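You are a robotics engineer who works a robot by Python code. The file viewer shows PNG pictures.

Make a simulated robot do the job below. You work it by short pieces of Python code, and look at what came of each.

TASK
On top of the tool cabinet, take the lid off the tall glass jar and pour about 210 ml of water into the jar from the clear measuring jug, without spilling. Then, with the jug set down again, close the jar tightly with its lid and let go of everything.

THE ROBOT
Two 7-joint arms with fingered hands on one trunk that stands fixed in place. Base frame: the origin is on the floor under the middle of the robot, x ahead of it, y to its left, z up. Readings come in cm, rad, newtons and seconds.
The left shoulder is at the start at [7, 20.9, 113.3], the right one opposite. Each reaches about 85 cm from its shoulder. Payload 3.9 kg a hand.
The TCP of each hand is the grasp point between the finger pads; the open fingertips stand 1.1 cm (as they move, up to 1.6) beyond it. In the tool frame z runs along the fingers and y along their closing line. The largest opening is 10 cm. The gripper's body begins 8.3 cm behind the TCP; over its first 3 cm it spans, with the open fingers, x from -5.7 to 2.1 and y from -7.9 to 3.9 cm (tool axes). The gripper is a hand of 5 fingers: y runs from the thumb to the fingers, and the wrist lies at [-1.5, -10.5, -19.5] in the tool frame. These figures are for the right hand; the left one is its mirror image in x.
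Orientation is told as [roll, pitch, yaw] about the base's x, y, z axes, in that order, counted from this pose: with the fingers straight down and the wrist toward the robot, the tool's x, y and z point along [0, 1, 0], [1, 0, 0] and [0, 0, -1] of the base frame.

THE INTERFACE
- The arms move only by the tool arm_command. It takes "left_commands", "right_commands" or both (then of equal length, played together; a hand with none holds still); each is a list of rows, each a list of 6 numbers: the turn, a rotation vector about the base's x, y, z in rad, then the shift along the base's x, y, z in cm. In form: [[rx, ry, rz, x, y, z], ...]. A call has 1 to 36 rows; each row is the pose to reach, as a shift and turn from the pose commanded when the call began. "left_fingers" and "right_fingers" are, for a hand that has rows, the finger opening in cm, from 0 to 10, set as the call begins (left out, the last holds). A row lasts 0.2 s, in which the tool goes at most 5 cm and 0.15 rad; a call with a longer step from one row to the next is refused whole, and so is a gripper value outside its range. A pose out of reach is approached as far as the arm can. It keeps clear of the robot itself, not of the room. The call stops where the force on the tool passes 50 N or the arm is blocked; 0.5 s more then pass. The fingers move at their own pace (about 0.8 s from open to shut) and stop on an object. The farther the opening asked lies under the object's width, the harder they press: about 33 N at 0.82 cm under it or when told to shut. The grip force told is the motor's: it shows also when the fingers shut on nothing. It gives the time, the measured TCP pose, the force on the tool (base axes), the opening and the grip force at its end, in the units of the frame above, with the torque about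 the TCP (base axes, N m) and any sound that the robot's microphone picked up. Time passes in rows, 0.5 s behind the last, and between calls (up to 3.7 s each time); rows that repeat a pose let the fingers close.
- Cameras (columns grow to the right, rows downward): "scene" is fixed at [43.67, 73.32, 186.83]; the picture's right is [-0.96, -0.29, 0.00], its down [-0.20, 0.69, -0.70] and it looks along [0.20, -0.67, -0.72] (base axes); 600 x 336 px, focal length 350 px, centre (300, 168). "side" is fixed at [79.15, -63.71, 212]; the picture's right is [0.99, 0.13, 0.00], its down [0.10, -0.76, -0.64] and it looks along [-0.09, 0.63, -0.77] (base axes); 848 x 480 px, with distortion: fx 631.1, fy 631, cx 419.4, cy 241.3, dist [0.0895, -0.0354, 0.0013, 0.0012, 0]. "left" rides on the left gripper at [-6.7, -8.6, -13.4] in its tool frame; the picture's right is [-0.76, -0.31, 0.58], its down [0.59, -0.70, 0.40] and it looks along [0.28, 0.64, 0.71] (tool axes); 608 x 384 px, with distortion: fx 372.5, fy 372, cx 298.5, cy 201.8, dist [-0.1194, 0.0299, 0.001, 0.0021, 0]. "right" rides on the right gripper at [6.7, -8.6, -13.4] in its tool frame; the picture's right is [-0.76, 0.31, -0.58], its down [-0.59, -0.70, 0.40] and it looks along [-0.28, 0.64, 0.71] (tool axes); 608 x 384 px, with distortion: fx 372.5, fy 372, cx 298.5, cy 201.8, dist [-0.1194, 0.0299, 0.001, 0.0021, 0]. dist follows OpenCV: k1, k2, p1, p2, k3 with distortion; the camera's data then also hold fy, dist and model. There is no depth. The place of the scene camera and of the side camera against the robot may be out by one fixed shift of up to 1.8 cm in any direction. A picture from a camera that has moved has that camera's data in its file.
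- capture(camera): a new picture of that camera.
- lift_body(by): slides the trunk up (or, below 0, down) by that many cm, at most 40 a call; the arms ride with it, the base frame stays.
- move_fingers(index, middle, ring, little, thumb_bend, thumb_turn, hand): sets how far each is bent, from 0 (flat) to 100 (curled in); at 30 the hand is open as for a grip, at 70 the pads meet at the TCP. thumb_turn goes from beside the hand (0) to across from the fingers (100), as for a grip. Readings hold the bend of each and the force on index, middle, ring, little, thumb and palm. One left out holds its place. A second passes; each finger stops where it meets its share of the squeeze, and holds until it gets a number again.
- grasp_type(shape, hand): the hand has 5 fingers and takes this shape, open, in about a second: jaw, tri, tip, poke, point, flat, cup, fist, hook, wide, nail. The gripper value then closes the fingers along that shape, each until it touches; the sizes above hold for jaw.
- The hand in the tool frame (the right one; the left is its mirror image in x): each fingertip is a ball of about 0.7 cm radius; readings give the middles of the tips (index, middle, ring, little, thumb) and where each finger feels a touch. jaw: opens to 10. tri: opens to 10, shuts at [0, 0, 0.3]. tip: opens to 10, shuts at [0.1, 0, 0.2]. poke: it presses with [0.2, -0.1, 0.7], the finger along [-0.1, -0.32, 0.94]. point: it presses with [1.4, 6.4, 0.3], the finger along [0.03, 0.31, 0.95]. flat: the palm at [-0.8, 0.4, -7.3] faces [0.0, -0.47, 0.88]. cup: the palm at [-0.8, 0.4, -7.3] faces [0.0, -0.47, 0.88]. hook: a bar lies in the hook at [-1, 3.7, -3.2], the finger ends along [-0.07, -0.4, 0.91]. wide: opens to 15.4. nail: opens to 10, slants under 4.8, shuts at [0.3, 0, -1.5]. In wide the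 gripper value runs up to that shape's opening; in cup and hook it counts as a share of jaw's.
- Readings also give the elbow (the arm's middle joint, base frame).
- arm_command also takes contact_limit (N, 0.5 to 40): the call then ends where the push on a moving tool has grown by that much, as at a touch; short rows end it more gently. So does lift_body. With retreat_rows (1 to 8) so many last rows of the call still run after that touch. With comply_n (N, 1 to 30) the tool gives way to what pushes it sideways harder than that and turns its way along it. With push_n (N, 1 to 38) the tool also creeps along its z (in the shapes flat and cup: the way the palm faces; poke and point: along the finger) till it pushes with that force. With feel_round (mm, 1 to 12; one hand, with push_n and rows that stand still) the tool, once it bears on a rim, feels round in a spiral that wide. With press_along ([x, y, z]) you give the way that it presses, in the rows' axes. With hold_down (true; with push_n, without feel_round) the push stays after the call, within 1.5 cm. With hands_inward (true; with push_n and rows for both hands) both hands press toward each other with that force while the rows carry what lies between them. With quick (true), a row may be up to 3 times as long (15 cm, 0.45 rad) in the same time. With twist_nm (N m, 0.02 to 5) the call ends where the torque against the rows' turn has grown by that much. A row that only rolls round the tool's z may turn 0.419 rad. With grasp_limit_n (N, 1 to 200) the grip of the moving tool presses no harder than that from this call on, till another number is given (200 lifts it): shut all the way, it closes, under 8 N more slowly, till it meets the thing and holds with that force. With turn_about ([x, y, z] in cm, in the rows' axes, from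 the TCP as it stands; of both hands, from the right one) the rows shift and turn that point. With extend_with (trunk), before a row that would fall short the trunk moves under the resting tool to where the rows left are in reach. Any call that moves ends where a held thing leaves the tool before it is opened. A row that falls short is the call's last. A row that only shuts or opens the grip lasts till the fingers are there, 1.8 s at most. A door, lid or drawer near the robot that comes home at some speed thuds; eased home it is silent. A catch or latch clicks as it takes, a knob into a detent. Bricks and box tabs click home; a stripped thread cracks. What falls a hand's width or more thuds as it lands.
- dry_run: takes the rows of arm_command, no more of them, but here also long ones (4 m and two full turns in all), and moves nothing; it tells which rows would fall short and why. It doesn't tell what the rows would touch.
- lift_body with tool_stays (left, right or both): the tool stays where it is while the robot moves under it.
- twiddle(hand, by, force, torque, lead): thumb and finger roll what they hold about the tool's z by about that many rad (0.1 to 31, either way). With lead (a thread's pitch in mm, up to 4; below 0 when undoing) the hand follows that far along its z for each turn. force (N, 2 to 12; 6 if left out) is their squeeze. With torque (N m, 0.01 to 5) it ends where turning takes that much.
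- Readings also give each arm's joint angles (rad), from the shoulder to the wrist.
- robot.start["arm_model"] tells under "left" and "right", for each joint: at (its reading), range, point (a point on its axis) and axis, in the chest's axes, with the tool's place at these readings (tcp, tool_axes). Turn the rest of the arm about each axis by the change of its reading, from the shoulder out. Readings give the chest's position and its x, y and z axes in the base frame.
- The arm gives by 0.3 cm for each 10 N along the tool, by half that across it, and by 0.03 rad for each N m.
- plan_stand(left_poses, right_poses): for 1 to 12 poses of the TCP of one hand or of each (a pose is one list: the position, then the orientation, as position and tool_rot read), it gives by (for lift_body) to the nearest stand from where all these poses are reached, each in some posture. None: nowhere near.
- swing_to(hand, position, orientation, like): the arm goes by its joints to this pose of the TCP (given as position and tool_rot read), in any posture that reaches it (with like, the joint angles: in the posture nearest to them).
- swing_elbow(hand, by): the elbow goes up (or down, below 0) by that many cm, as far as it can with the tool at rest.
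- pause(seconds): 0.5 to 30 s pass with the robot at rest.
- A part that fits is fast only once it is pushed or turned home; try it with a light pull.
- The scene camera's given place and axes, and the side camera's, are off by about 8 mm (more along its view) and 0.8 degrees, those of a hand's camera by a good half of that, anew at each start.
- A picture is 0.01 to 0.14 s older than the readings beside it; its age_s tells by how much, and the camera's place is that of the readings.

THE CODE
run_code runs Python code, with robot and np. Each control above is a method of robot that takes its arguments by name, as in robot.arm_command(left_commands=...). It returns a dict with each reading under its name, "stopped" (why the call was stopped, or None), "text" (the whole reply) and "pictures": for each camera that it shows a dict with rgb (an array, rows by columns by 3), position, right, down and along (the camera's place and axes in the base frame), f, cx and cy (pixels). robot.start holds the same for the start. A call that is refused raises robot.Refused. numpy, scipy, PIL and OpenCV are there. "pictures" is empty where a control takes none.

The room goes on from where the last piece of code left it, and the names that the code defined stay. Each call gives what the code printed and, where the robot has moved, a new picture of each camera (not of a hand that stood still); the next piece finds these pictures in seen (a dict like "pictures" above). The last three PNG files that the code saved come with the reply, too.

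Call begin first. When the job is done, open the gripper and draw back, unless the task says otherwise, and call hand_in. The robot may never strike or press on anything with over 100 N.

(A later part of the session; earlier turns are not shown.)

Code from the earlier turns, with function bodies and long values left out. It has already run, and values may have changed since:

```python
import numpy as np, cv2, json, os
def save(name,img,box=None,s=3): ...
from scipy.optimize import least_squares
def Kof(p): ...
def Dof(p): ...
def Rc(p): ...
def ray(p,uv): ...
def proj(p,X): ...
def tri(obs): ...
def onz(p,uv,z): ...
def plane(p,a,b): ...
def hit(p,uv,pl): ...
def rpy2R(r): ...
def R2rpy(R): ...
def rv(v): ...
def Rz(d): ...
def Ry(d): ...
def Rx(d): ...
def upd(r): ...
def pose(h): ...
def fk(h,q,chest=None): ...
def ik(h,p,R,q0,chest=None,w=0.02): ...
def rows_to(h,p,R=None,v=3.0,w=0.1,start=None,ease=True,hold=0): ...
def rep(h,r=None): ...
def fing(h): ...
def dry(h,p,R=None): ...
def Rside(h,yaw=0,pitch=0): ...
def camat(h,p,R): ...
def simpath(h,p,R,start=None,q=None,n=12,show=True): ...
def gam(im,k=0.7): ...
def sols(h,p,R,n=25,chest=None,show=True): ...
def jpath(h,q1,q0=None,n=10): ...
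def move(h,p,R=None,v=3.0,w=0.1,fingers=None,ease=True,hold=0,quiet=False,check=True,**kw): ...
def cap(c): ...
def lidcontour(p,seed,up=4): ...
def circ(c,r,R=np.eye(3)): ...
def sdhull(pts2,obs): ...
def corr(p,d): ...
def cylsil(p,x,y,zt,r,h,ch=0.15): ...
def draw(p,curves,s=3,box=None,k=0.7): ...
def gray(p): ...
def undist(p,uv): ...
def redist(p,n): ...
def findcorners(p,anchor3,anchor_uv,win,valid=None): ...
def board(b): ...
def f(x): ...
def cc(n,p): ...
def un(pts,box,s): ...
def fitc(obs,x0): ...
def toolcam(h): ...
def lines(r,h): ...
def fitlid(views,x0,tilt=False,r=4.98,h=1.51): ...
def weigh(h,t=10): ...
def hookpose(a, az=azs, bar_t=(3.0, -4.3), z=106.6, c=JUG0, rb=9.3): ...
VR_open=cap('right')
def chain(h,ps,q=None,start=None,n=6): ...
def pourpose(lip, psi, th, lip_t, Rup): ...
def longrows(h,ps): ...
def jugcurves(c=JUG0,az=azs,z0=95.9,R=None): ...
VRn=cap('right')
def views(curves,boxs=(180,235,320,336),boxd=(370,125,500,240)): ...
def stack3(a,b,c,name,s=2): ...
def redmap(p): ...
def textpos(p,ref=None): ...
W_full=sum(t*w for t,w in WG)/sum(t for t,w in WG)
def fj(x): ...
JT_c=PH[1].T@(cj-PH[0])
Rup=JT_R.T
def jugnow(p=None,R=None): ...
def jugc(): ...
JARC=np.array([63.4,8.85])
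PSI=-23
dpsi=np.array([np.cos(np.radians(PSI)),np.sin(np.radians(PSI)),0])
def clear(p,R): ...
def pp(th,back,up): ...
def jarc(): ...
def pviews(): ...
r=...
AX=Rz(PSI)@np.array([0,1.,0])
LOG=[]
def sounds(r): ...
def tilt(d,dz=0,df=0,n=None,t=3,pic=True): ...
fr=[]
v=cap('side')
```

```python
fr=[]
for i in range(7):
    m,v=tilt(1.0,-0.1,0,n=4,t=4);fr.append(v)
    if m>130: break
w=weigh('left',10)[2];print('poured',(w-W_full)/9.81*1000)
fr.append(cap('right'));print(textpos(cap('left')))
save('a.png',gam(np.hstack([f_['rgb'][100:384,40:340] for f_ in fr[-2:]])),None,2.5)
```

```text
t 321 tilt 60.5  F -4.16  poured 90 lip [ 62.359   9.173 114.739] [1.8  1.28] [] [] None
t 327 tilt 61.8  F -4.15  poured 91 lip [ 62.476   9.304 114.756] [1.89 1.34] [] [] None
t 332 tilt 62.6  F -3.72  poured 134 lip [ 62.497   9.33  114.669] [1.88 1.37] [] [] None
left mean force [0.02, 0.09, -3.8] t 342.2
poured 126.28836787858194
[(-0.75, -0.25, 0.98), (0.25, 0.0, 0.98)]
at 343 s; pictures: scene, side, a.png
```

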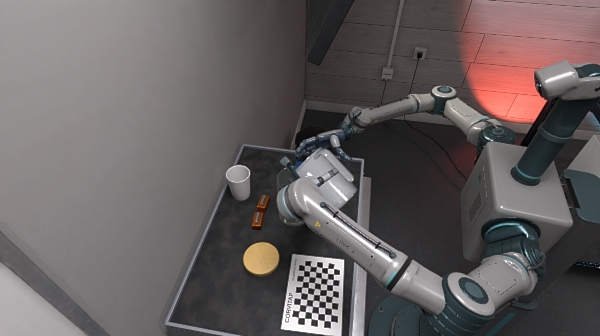

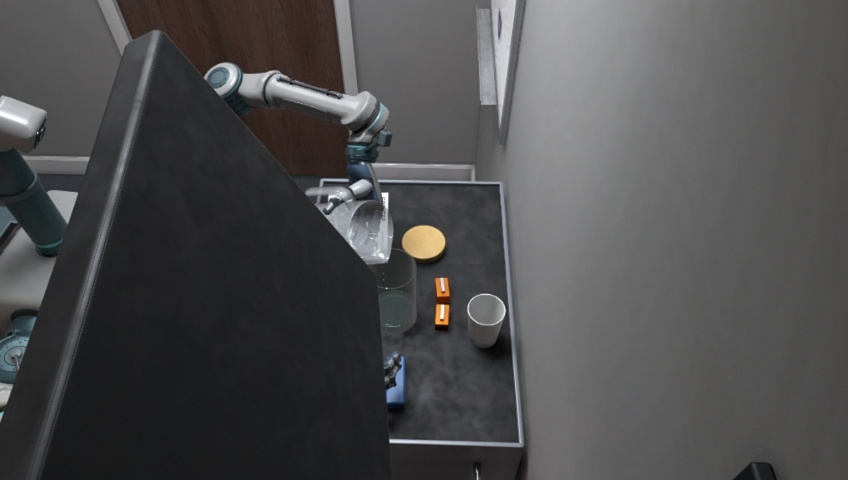

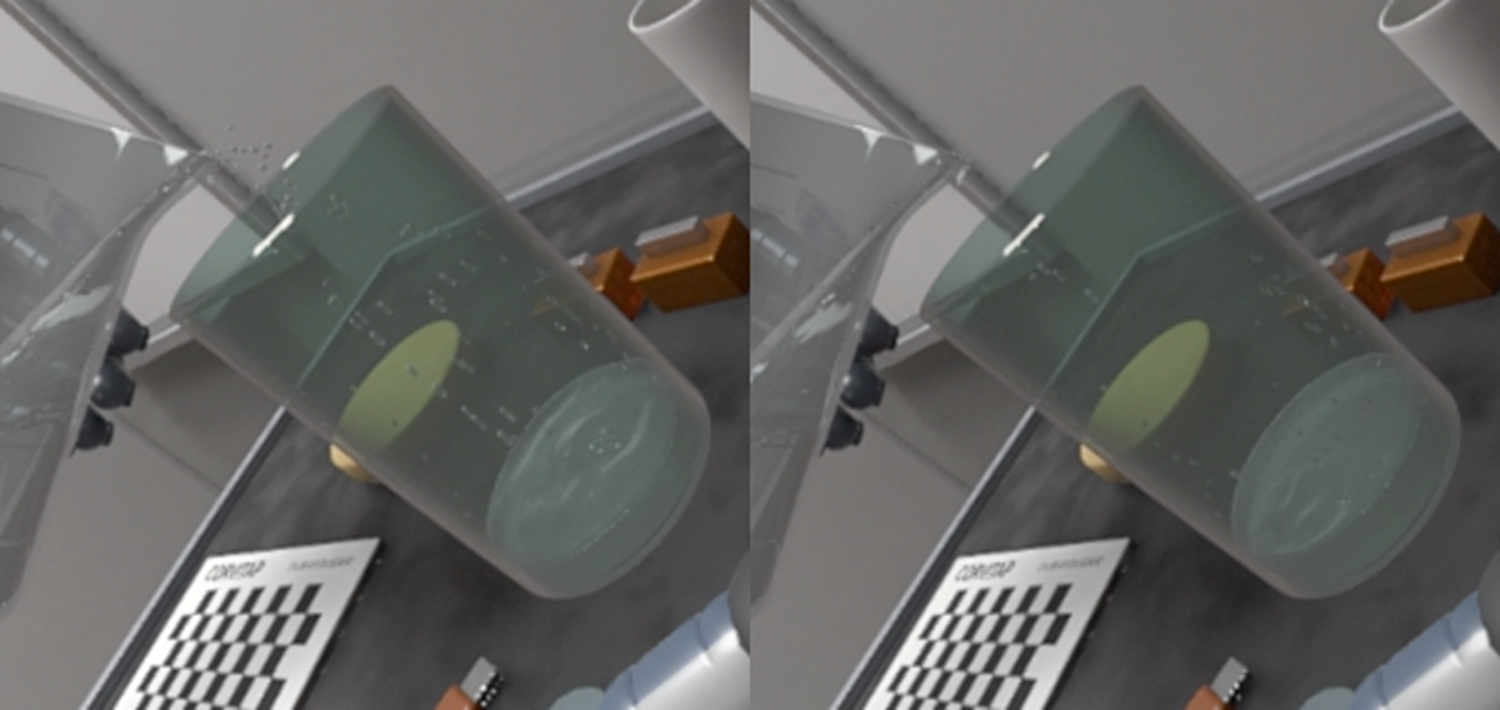

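```python
fr=[]
m,v=tilt(0.8,-0.6,-0.5,n=6,t=5);fr.append(v)
for i in range(4):
    if m>172: break
    m,v=tilt(0.9,-0.1,0,n=4,t=5);fr.append(v)
m,v=tilt(-5,0.6,0,n=6,t=2)
w=weigh('left',25)[2];print('poured',(w-W_full)/9.81*1000)
Q1=cap('right');fr.append(Q1);print(textpos(cap('left')))
save('a.png',gam(np.hstack([f_['rgb'][100:384,40:340] for f_ in fr[-2:]])),None,2.5)
save('b.png',gam(Q1['rgb']),(210,215,340,350),8)
```

```text
t 354 tilt 63.2  F -3.82  poured 124 lip [ 62.095   9.356 114.009] [1.48 1.63] [] [] None
t 360 tilt 64.2  F -3.59  poured 148 lip [ 62.053   9.545 113.965] [1.5  1.81] [] [] None
t 367 tilt 65.5  F -3.45  poured 162 lip [ 62.135   9.397 113.757] [1.38 1.69] [] [] None
t 373 tilt 66.0  F -3.33  poured 174 lip [ 61.956   9.379 113.688] [1.34 1.84] [] [] None
t 377 tilt 61.2  F -3.30  poured 177 lip [ 61.914   9.482 114.18 ] [1.55 1.79] [] [] None
left mean force [-0.01, -0.03, -3.3] t 402.3
poured 177.25676747083475
[(-0.75, -0.25, 0.98), (0.25, 0.0, 0.97)]
at 402 s; pictures: scene, left, side, a.png, b.png
```

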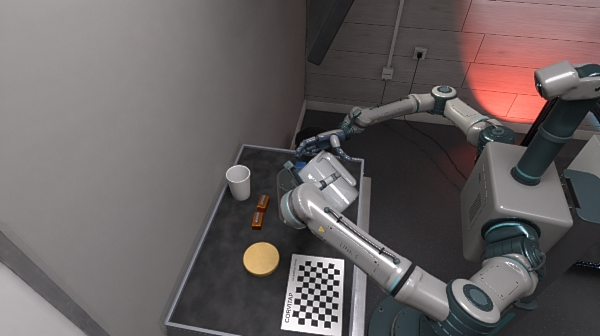

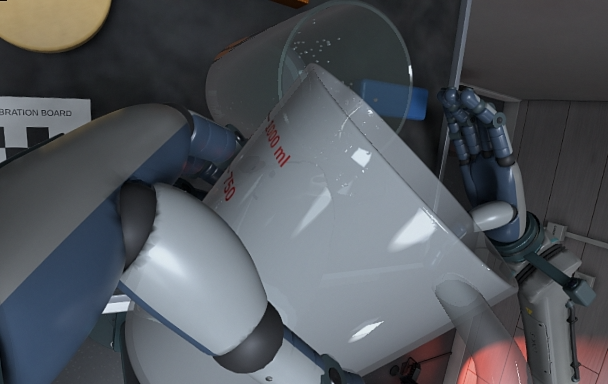

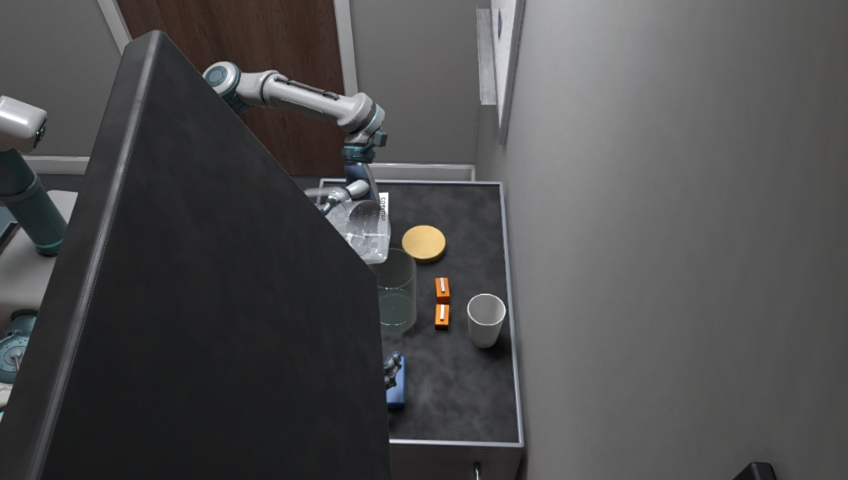

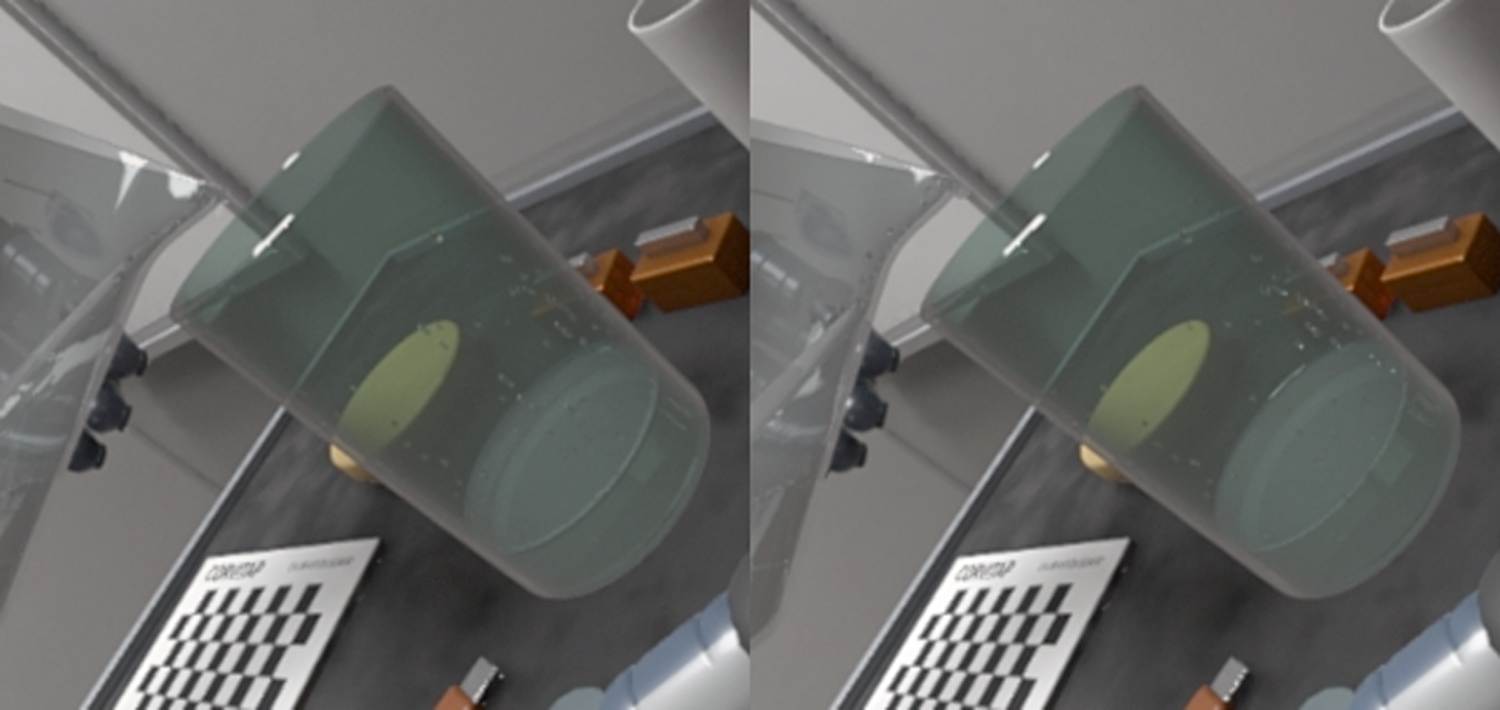

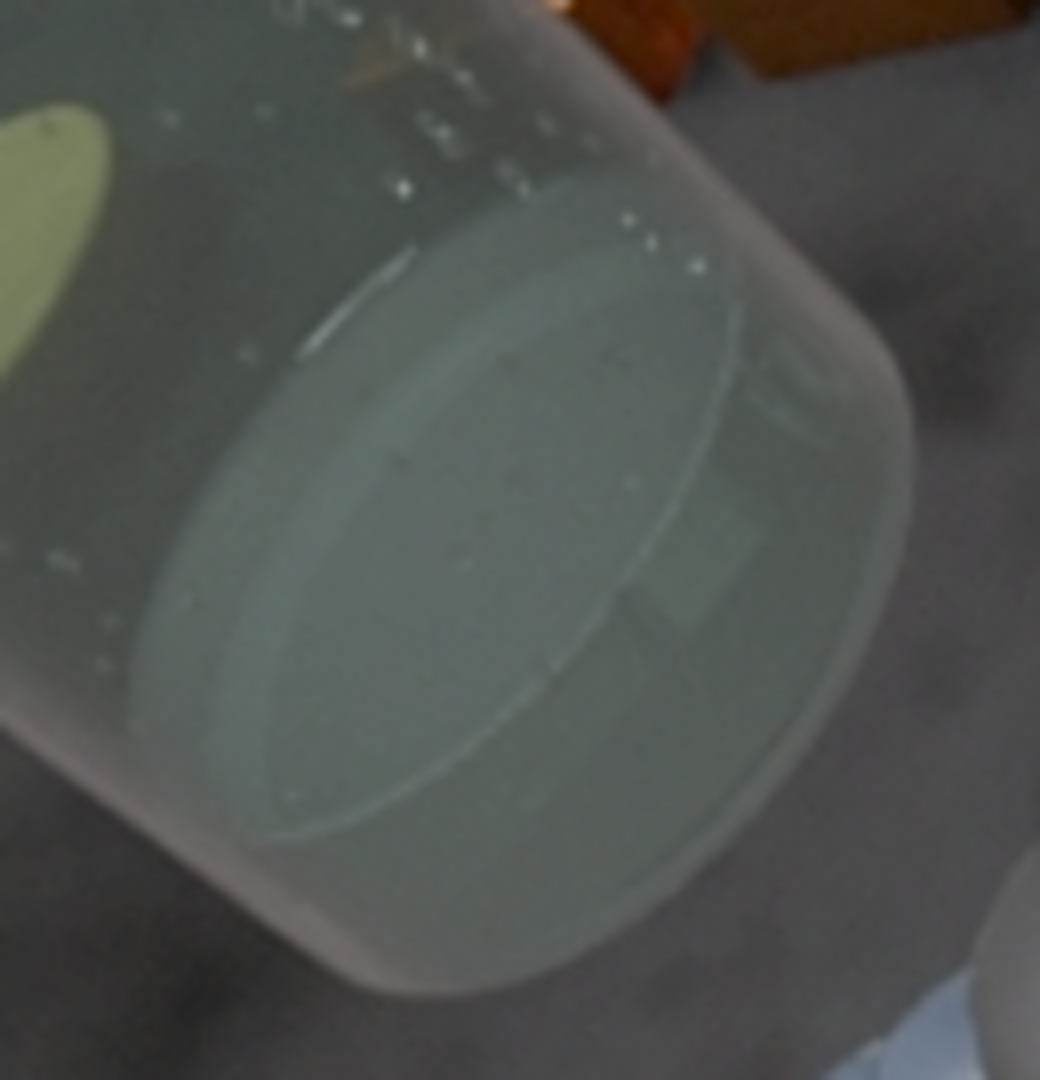

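```python
q1=cc('right',Q1)
wp=un([(740,320),(715,420),(660,535),(560,668),(450,765),(350,822),(270,840),(135,690),(170,565),(240,440),(330,330),(410,255),(500,200),(600,168)],(210,215),8)
fw=least_squares(lambda x:sdhull(proj(q1,circ([*JARC,x[0]],x[1])),wp),[99,4.6]);print(fw.x,fw.fun.round(1))
fb=least_squares(lambda x:sdhull(proj(q1,circ([*JARC,x[0]],4.9)),un([(912,450),(880,620),(780,790),(640,915),(520,980),(420,995)],(210,215),8)),[96]);print(fb.x)
save('a.png',gam(VRn['rgb']),(210,215,340,350),8)
save('b.png',gam(Q1['rgb']),(90,280,260,384),7)
save('c.png',gam(VR_open['rgb']),(60,40,330,330),4)
```

```text
[98.979  4.717] [-1.3 -1.  -0.4  0.2  0.5  0.9  0.9  1.   0.4  0.  -0.1  0.  -0.5 -1.2]
[95.997]
at 402 s; pictures: a.png, b.png, c.png
```

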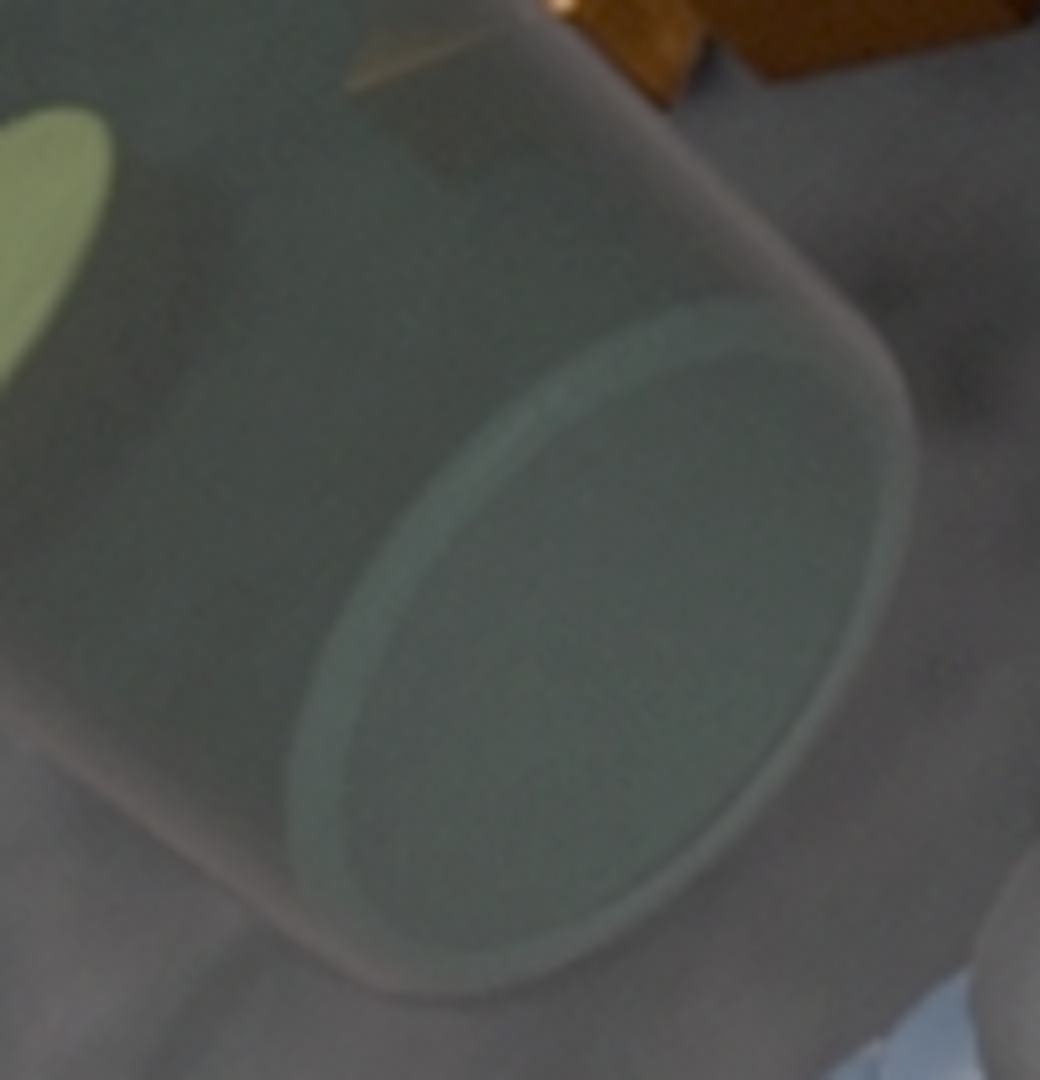

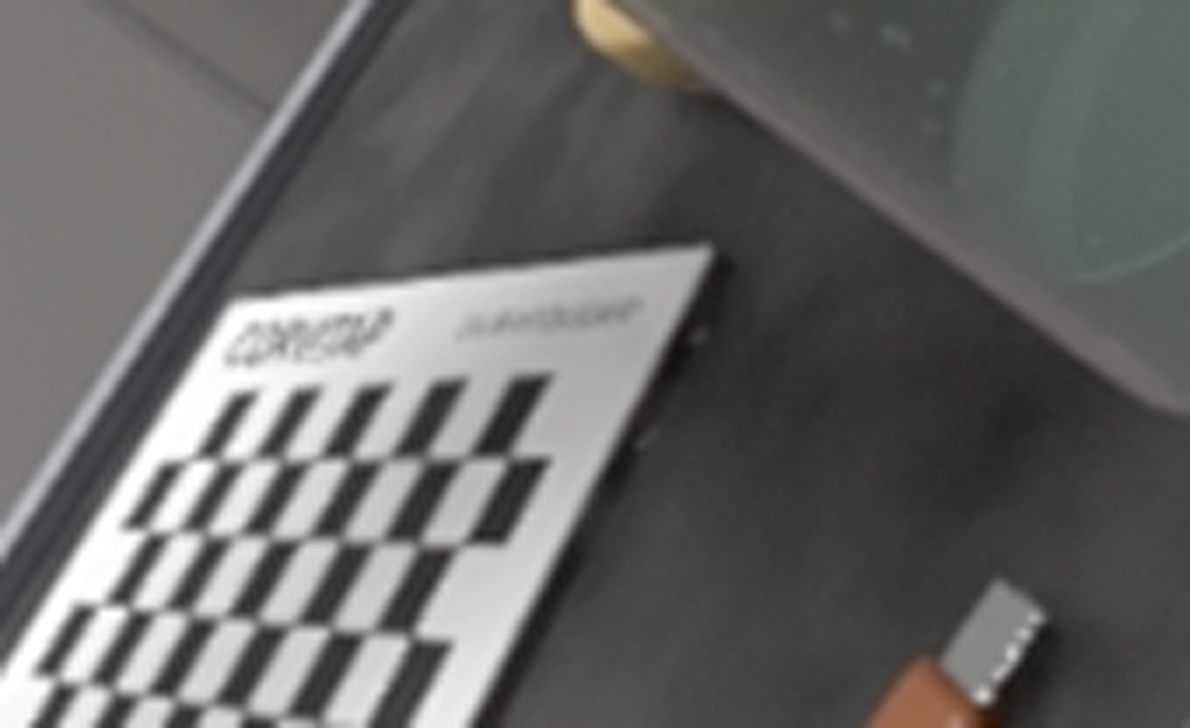

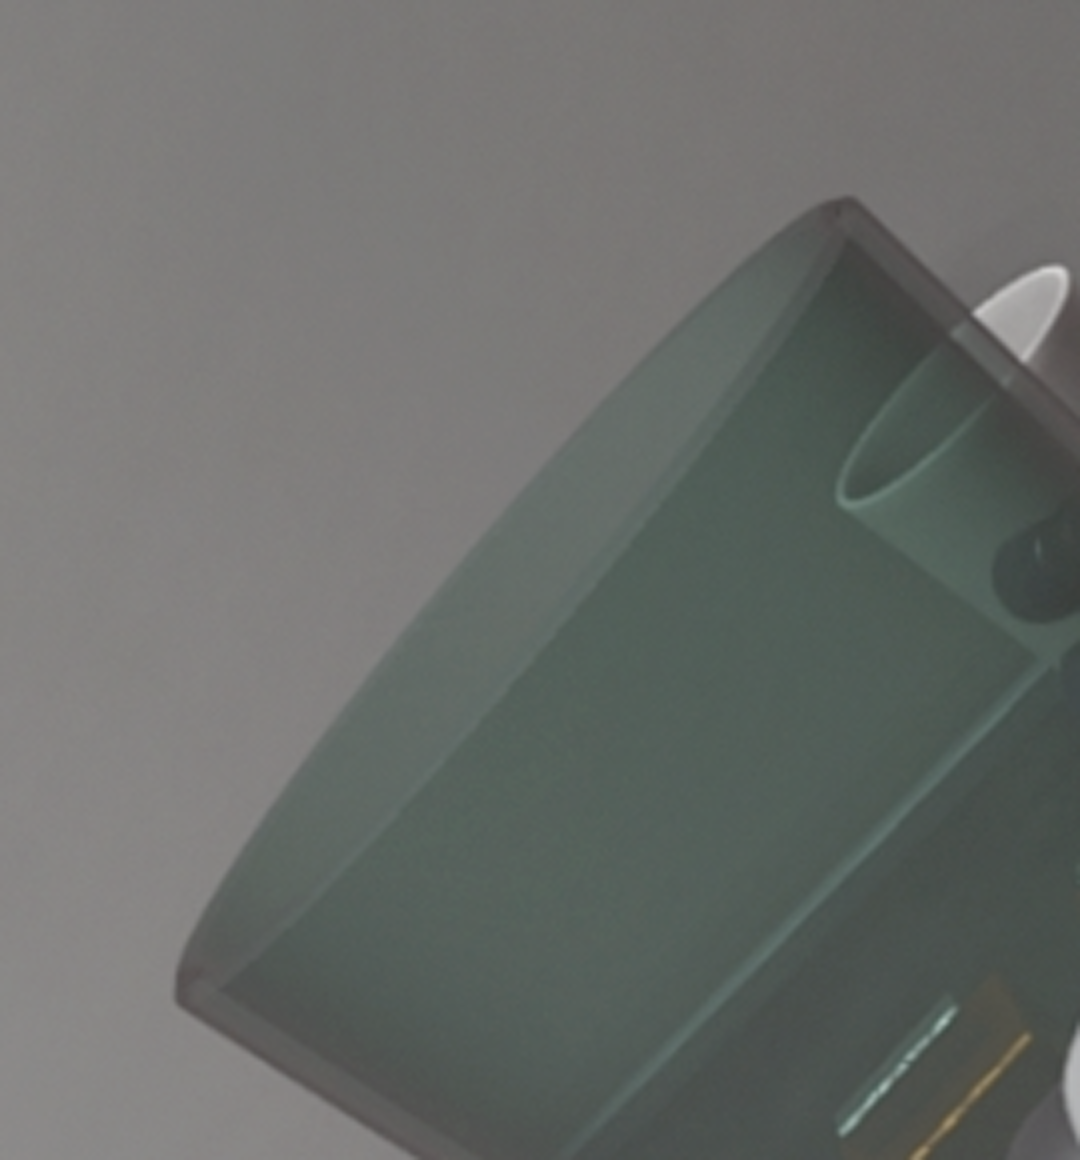

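```python
m,v=tilt(4.0,-0.5,0.35,n=8,t=1)
m,v=tilt(1.3,-0.1,0,n=4,t=4)
m,v=tilt(1.1,-0.1,0,n=4,t=7)
m,v=tilt(-5,0.6,0,n=6,t=2)
w=weigh('left',25)[2];print('poured',(w-W_full)/9.81*1000)
Q2=cap('right')
save('a.png',gam(np.hstack([f_['rgb'][100:384,40:340] for f_ in [Q1,Q2]])),None,2.5)
save('b.png',gam(Q2['rgb']),(210,215,340,350),8)
```

```text
t 405 tilt 65.0  F -3.02  poured 206 lip [ 62.296   9.246 113.719] [1.24 1.46] [] [] None
t 411 tilt 66.2  F -3.14  poured 194 lip [ 62.282   9.245 113.681] [1.31 1.5 ] [] [] None
t 420 tilt 67.2  F -3.18  poured 189 lip [ 62.264   9.276 113.593] [1.31 1.56] [] [] None
t 423 tilt 62.6  F -3.27  poured 180 lip [ 62.408   9.295 114.146] [1.42 1.33] [] [] None
left mean force [0.05, 0.04, -3.1] t 448.4
poured 197.64412730773583
at 448 s; pictures: scene, left, side, a.png, b.png
```

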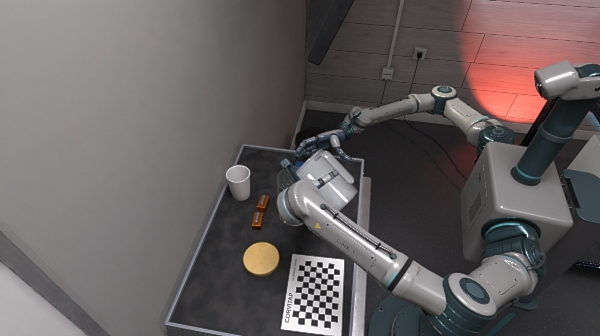

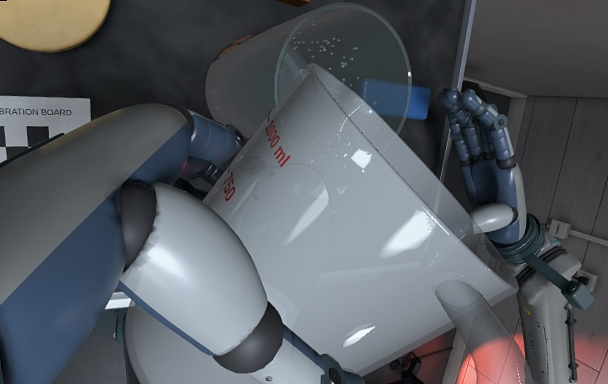

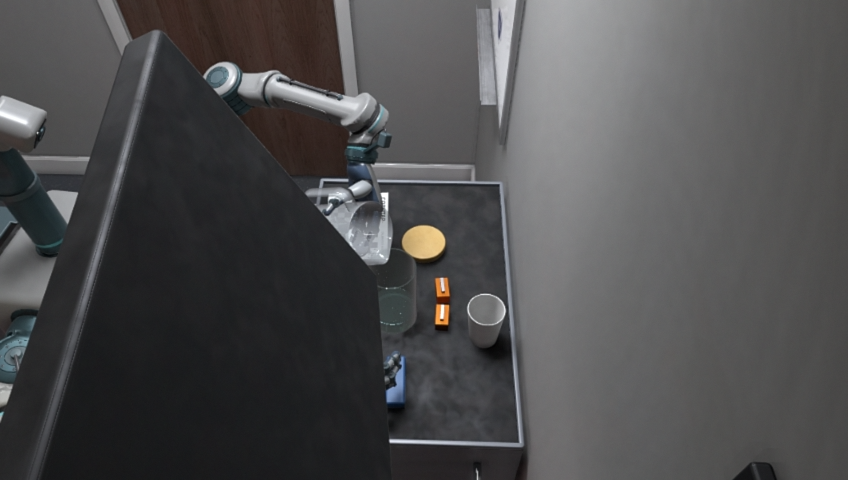

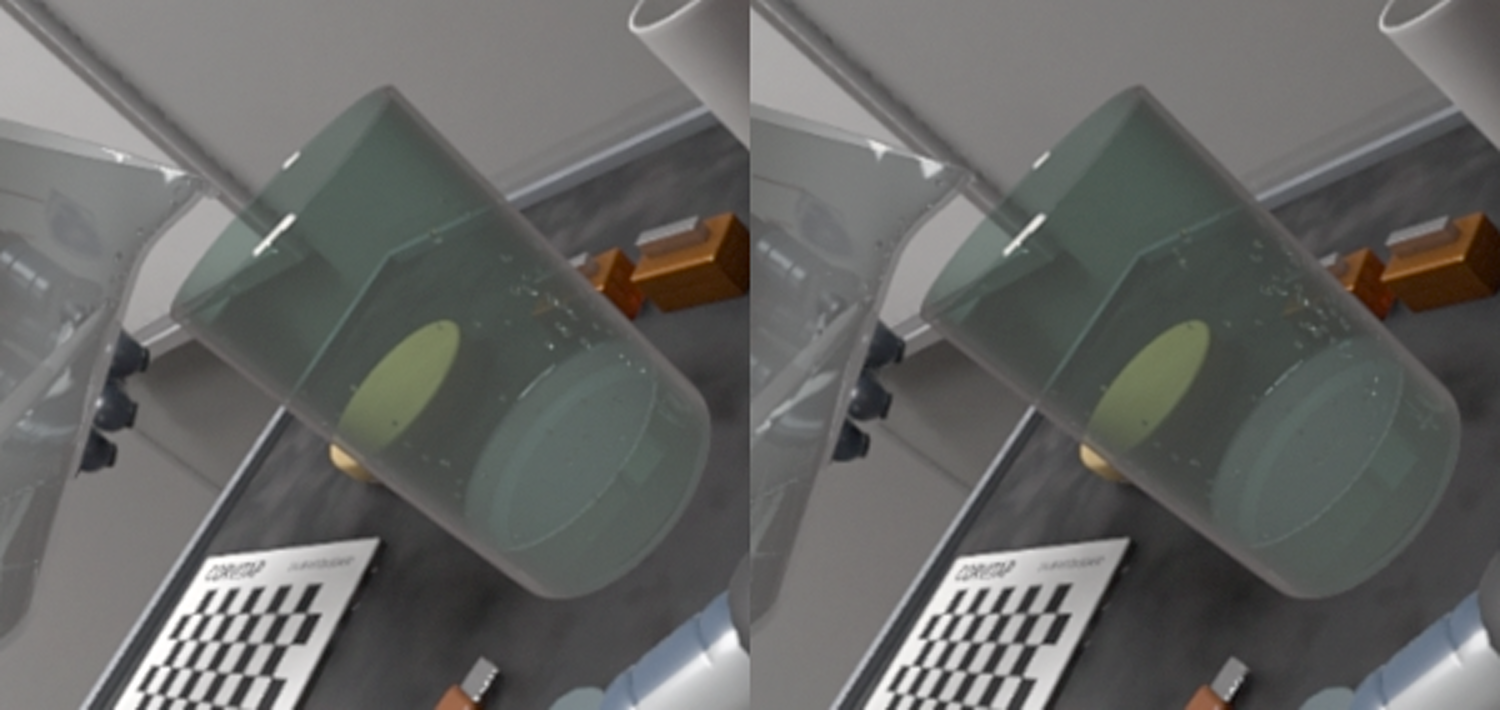

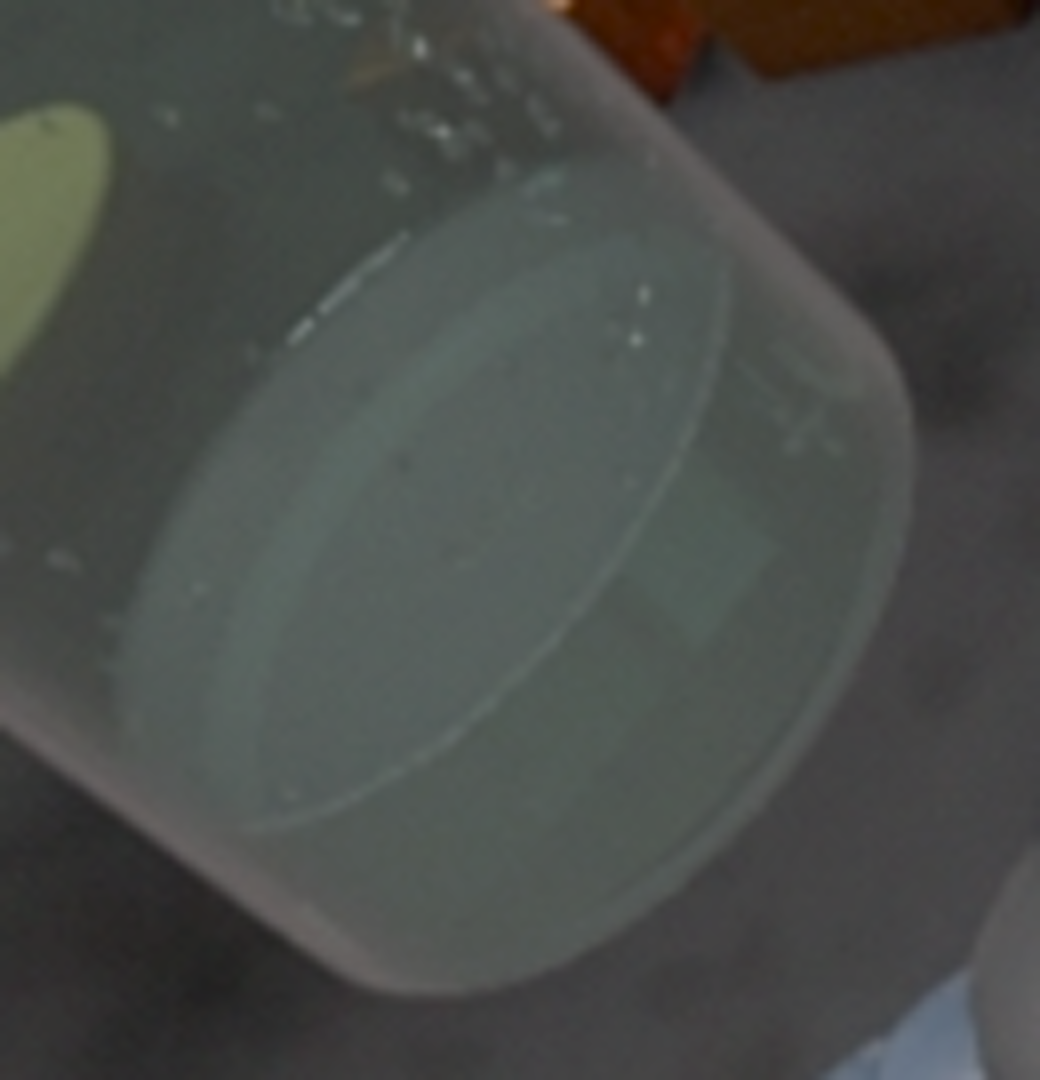

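```python
m,v=tilt(4.0,-0.5,0,n=8,t=1)
m,v=tilt(1.0,-0.1,0,n=4,t=2)
m,v=tilt(1.0,-0.1,0,n=4,t=7)
m,v=tilt(-6,0.7,0,n=6,t=2)
w=weigh('left',30)[2];print('poured',(w-W_full)/9.81*1000)
Q3=cap('right')
save('b.png',gam(Q3['rgb']),(210,215,340,350),8)
def level(Q):
    p=cc('right',Q);g_=cv2.GaussianBlur(gray(Q).astype(np.float32),(0,0),0.5)
    from scipy.ndimage import map_coordinates
    a=np.radians(246.5+np.linspace(-55,55,60));zs=np.arange(98.3,100.3,0.02);pr=[]
    for z in zs:
        u=proj(p,np.c_[JARC[0]+4.72*np.cos(a),JARC[1]+4.72*np.sin(a),np.full(60,z)]);pr.append(map_coordinates(g_,[u[:,1],u[:,0]],order=3).mean())
    pr=np.array(pr);rid=pr[8:-8]-0.5*(pr[:-16]+pr[16:]);return zs[8+np.argmax(rid)]
print([round(level(Q),2) for Q in (Q1,Q2,Q3)])
```

```text
t 452 tilt 66.5  F -3.05  poured 203 lip [ 62.213   9.296 113.757] [1.43 1.59] [] [] None
t 455 tilt 67.5  F -2.94  poured 214 lip [ 62.277   9.305 113.588] [1.33 1.57] [] [] None
t 463 tilt 68.2  F -3.00  poured 208 lip [ 62.229   9.282 113.438] [1.22 1.61] [] [] None
t 467 tilt 62.4  F -2.86  poured 222 lip [ 62.085   9.17  114.231] [1.59 1.52] [] [] None
left mean force [-0.05, -0.06, -3.02] t 496.9
poured 205.7990712424963
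[np.float64(99.06), np.float64(99.28), np.float64(99.48)]
at 497 s; pictures: scene, side, b.png
```

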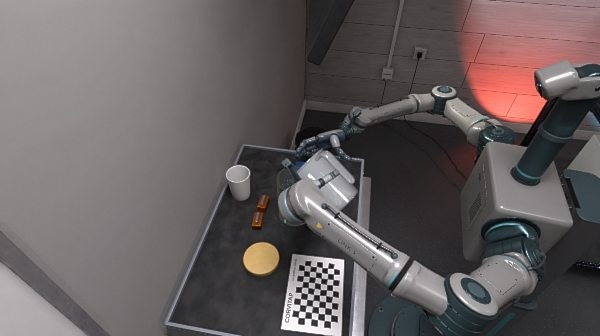

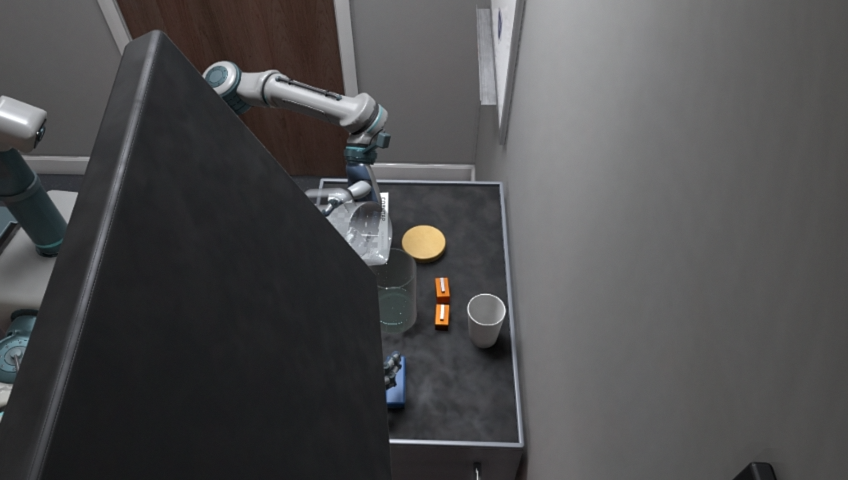

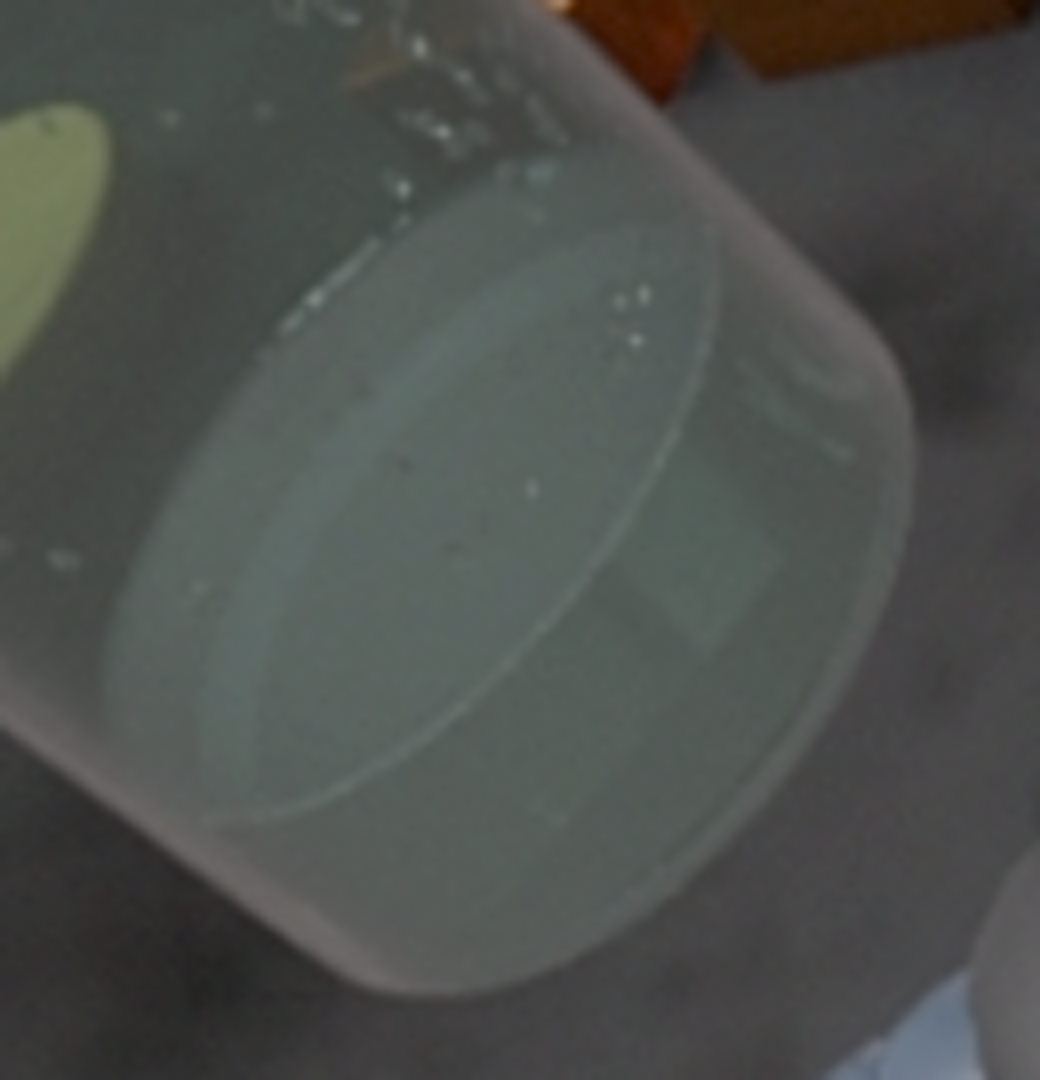

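```python
move('left',*pp(54,1.3,4.0),v=0.5,w=0.015)
move('left',*pp(44,2.0,5.5),v=0.6,w=0.02)
move('left',*pp(25,7,7),v=1.0,w=0.03)
move('left',*pp(0,9,8),v=1.2,w=0.04)
move('left',[53,28,114],pp(0,9,8)[1],v=1.2,w=0.04)
JUG2=np.array([70.5,41.6]);Rset=Rz(12)@Rup
def jugtcp(c,zrim,R): return np.r_[c,zrim]-R@JT_c
move('left',jugtcp([64,37],119,Rset),Rset,v=1.5,w=0.05)
move('left',jugtcp(JUG2,116,Rset),Rset,v=1.5,w=0.05)
move('left',jugtcp(JUG2,111.8,Rset),Rset,v=1.0,w=0.05)
w=weigh('left',15)[2];print('poured',(w-W_full)/9.81*1000,textpos(cap('left')))
views(jugc())
```

```text
left pos [53.88, 13.32, 117.86] rot [-1.163, 0.911, -0.038] F [-0.5, 0.1, -2.7] T [-0.05, -0.05, 0.02] w 10.16 gf 28.1 elb [21.85, 43.58, 124.64] q [2.274, 0.986, 1.065, 1.499, -0.058, -1.494, 1.637] chest 114.08 
left pos [52.55, 13.58, 117.77] rot [-1.235, 0.75, -0.082] F [-0.1, -0.7, -2.8] T [0.03, -0.05, 0.01] w 10.16 gf 28.1 elb [18.97, 45.8, 122.79] q [2.293, 1.121, 1.077, 1.658, -0.171, -1.311, 1.501] chest 114.08 
left pos [48.62, 15.37, 116.18] rot [-1.347, 0.424, -0.149] F [-0.2, -0.9, -2.6] T [-0.04, -0.04, 0.01] w 10.16 gf 28.2 elb [12.85, 49.38, 116.99] q [2.272, 1.443, 1.087, 1.951, -0.311, -1.03, 1.155] chest 114.08 
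left pos [48.91, 15.34, 113.4] rot [-1.458, -0.001, -0.182] F [0.0, 0.5, -3.7] T [0.01, -0.02, 0.02] w 10.16 gf 28.0 elb [10.92, 49.67, 114.52] q [2.105, 1.536, 1.033, 2.028, 0.061, -0.721, 0.227] chest 114.08 
left pos [52.94, 27.98, 114.05] rot [-1.455, -0.005, -0.174] F [-0.3, -0.5, -2.8] T [-0.01, 0.0, -0.03] w 10.16 gf 27.3 elb [12.07, 49.19, 115.17] q [2.108, 1.484, 1.018, 1.595, 0.269, -1.169, 0.279] chest 114.08 
left pos [64.21, 37.36, 112.0] rot [-1.449, 0.001, 0.436] F [-0.4, -0.2, -2.3] T [0.03, -0.04, 0.02] w 10.16 gf 27.2 elb [12.57, 49.29, 115.37] q [2.087, 1.461, 0.977, 1.529, 0.117, -0.503, 0.086] chest 114.08 
left pos [70.81, 41.95, 109.09] rot [-1.45, 0.003, 0.436] F [0.6, 0.0, -2.7] T [0.0, -0.01, 0.02] w 10.16 gf 27.9 elb [20.92, 46.31, 115.62] q [1.791, 1.164, 1.1, 1.025, 0.49, -0.771, -0.04] chest 113.71 
left pos [70.77, 41.7, 104.89] rot [-1.458, 0.002, 0.436] F [0.5, 0.8, -3.6] T [0.01, 0.01, 0.0] w 10.16 gf 28.0 elb [21.29, 46.21, 113.86] q [1.662, 1.15, 1.147, 1.004, 0.609, -0.791, -0.169] chest 113.71 
left mean force [-0.06, -0.03, -2.87] t 537.5
poured 221.08959112017212 [(1.25, -0.5, 0.99), (2.0, -0.5, 0.98)]
at 537 s; pictures: scene, left, side, a.png, b.png, c.png
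```

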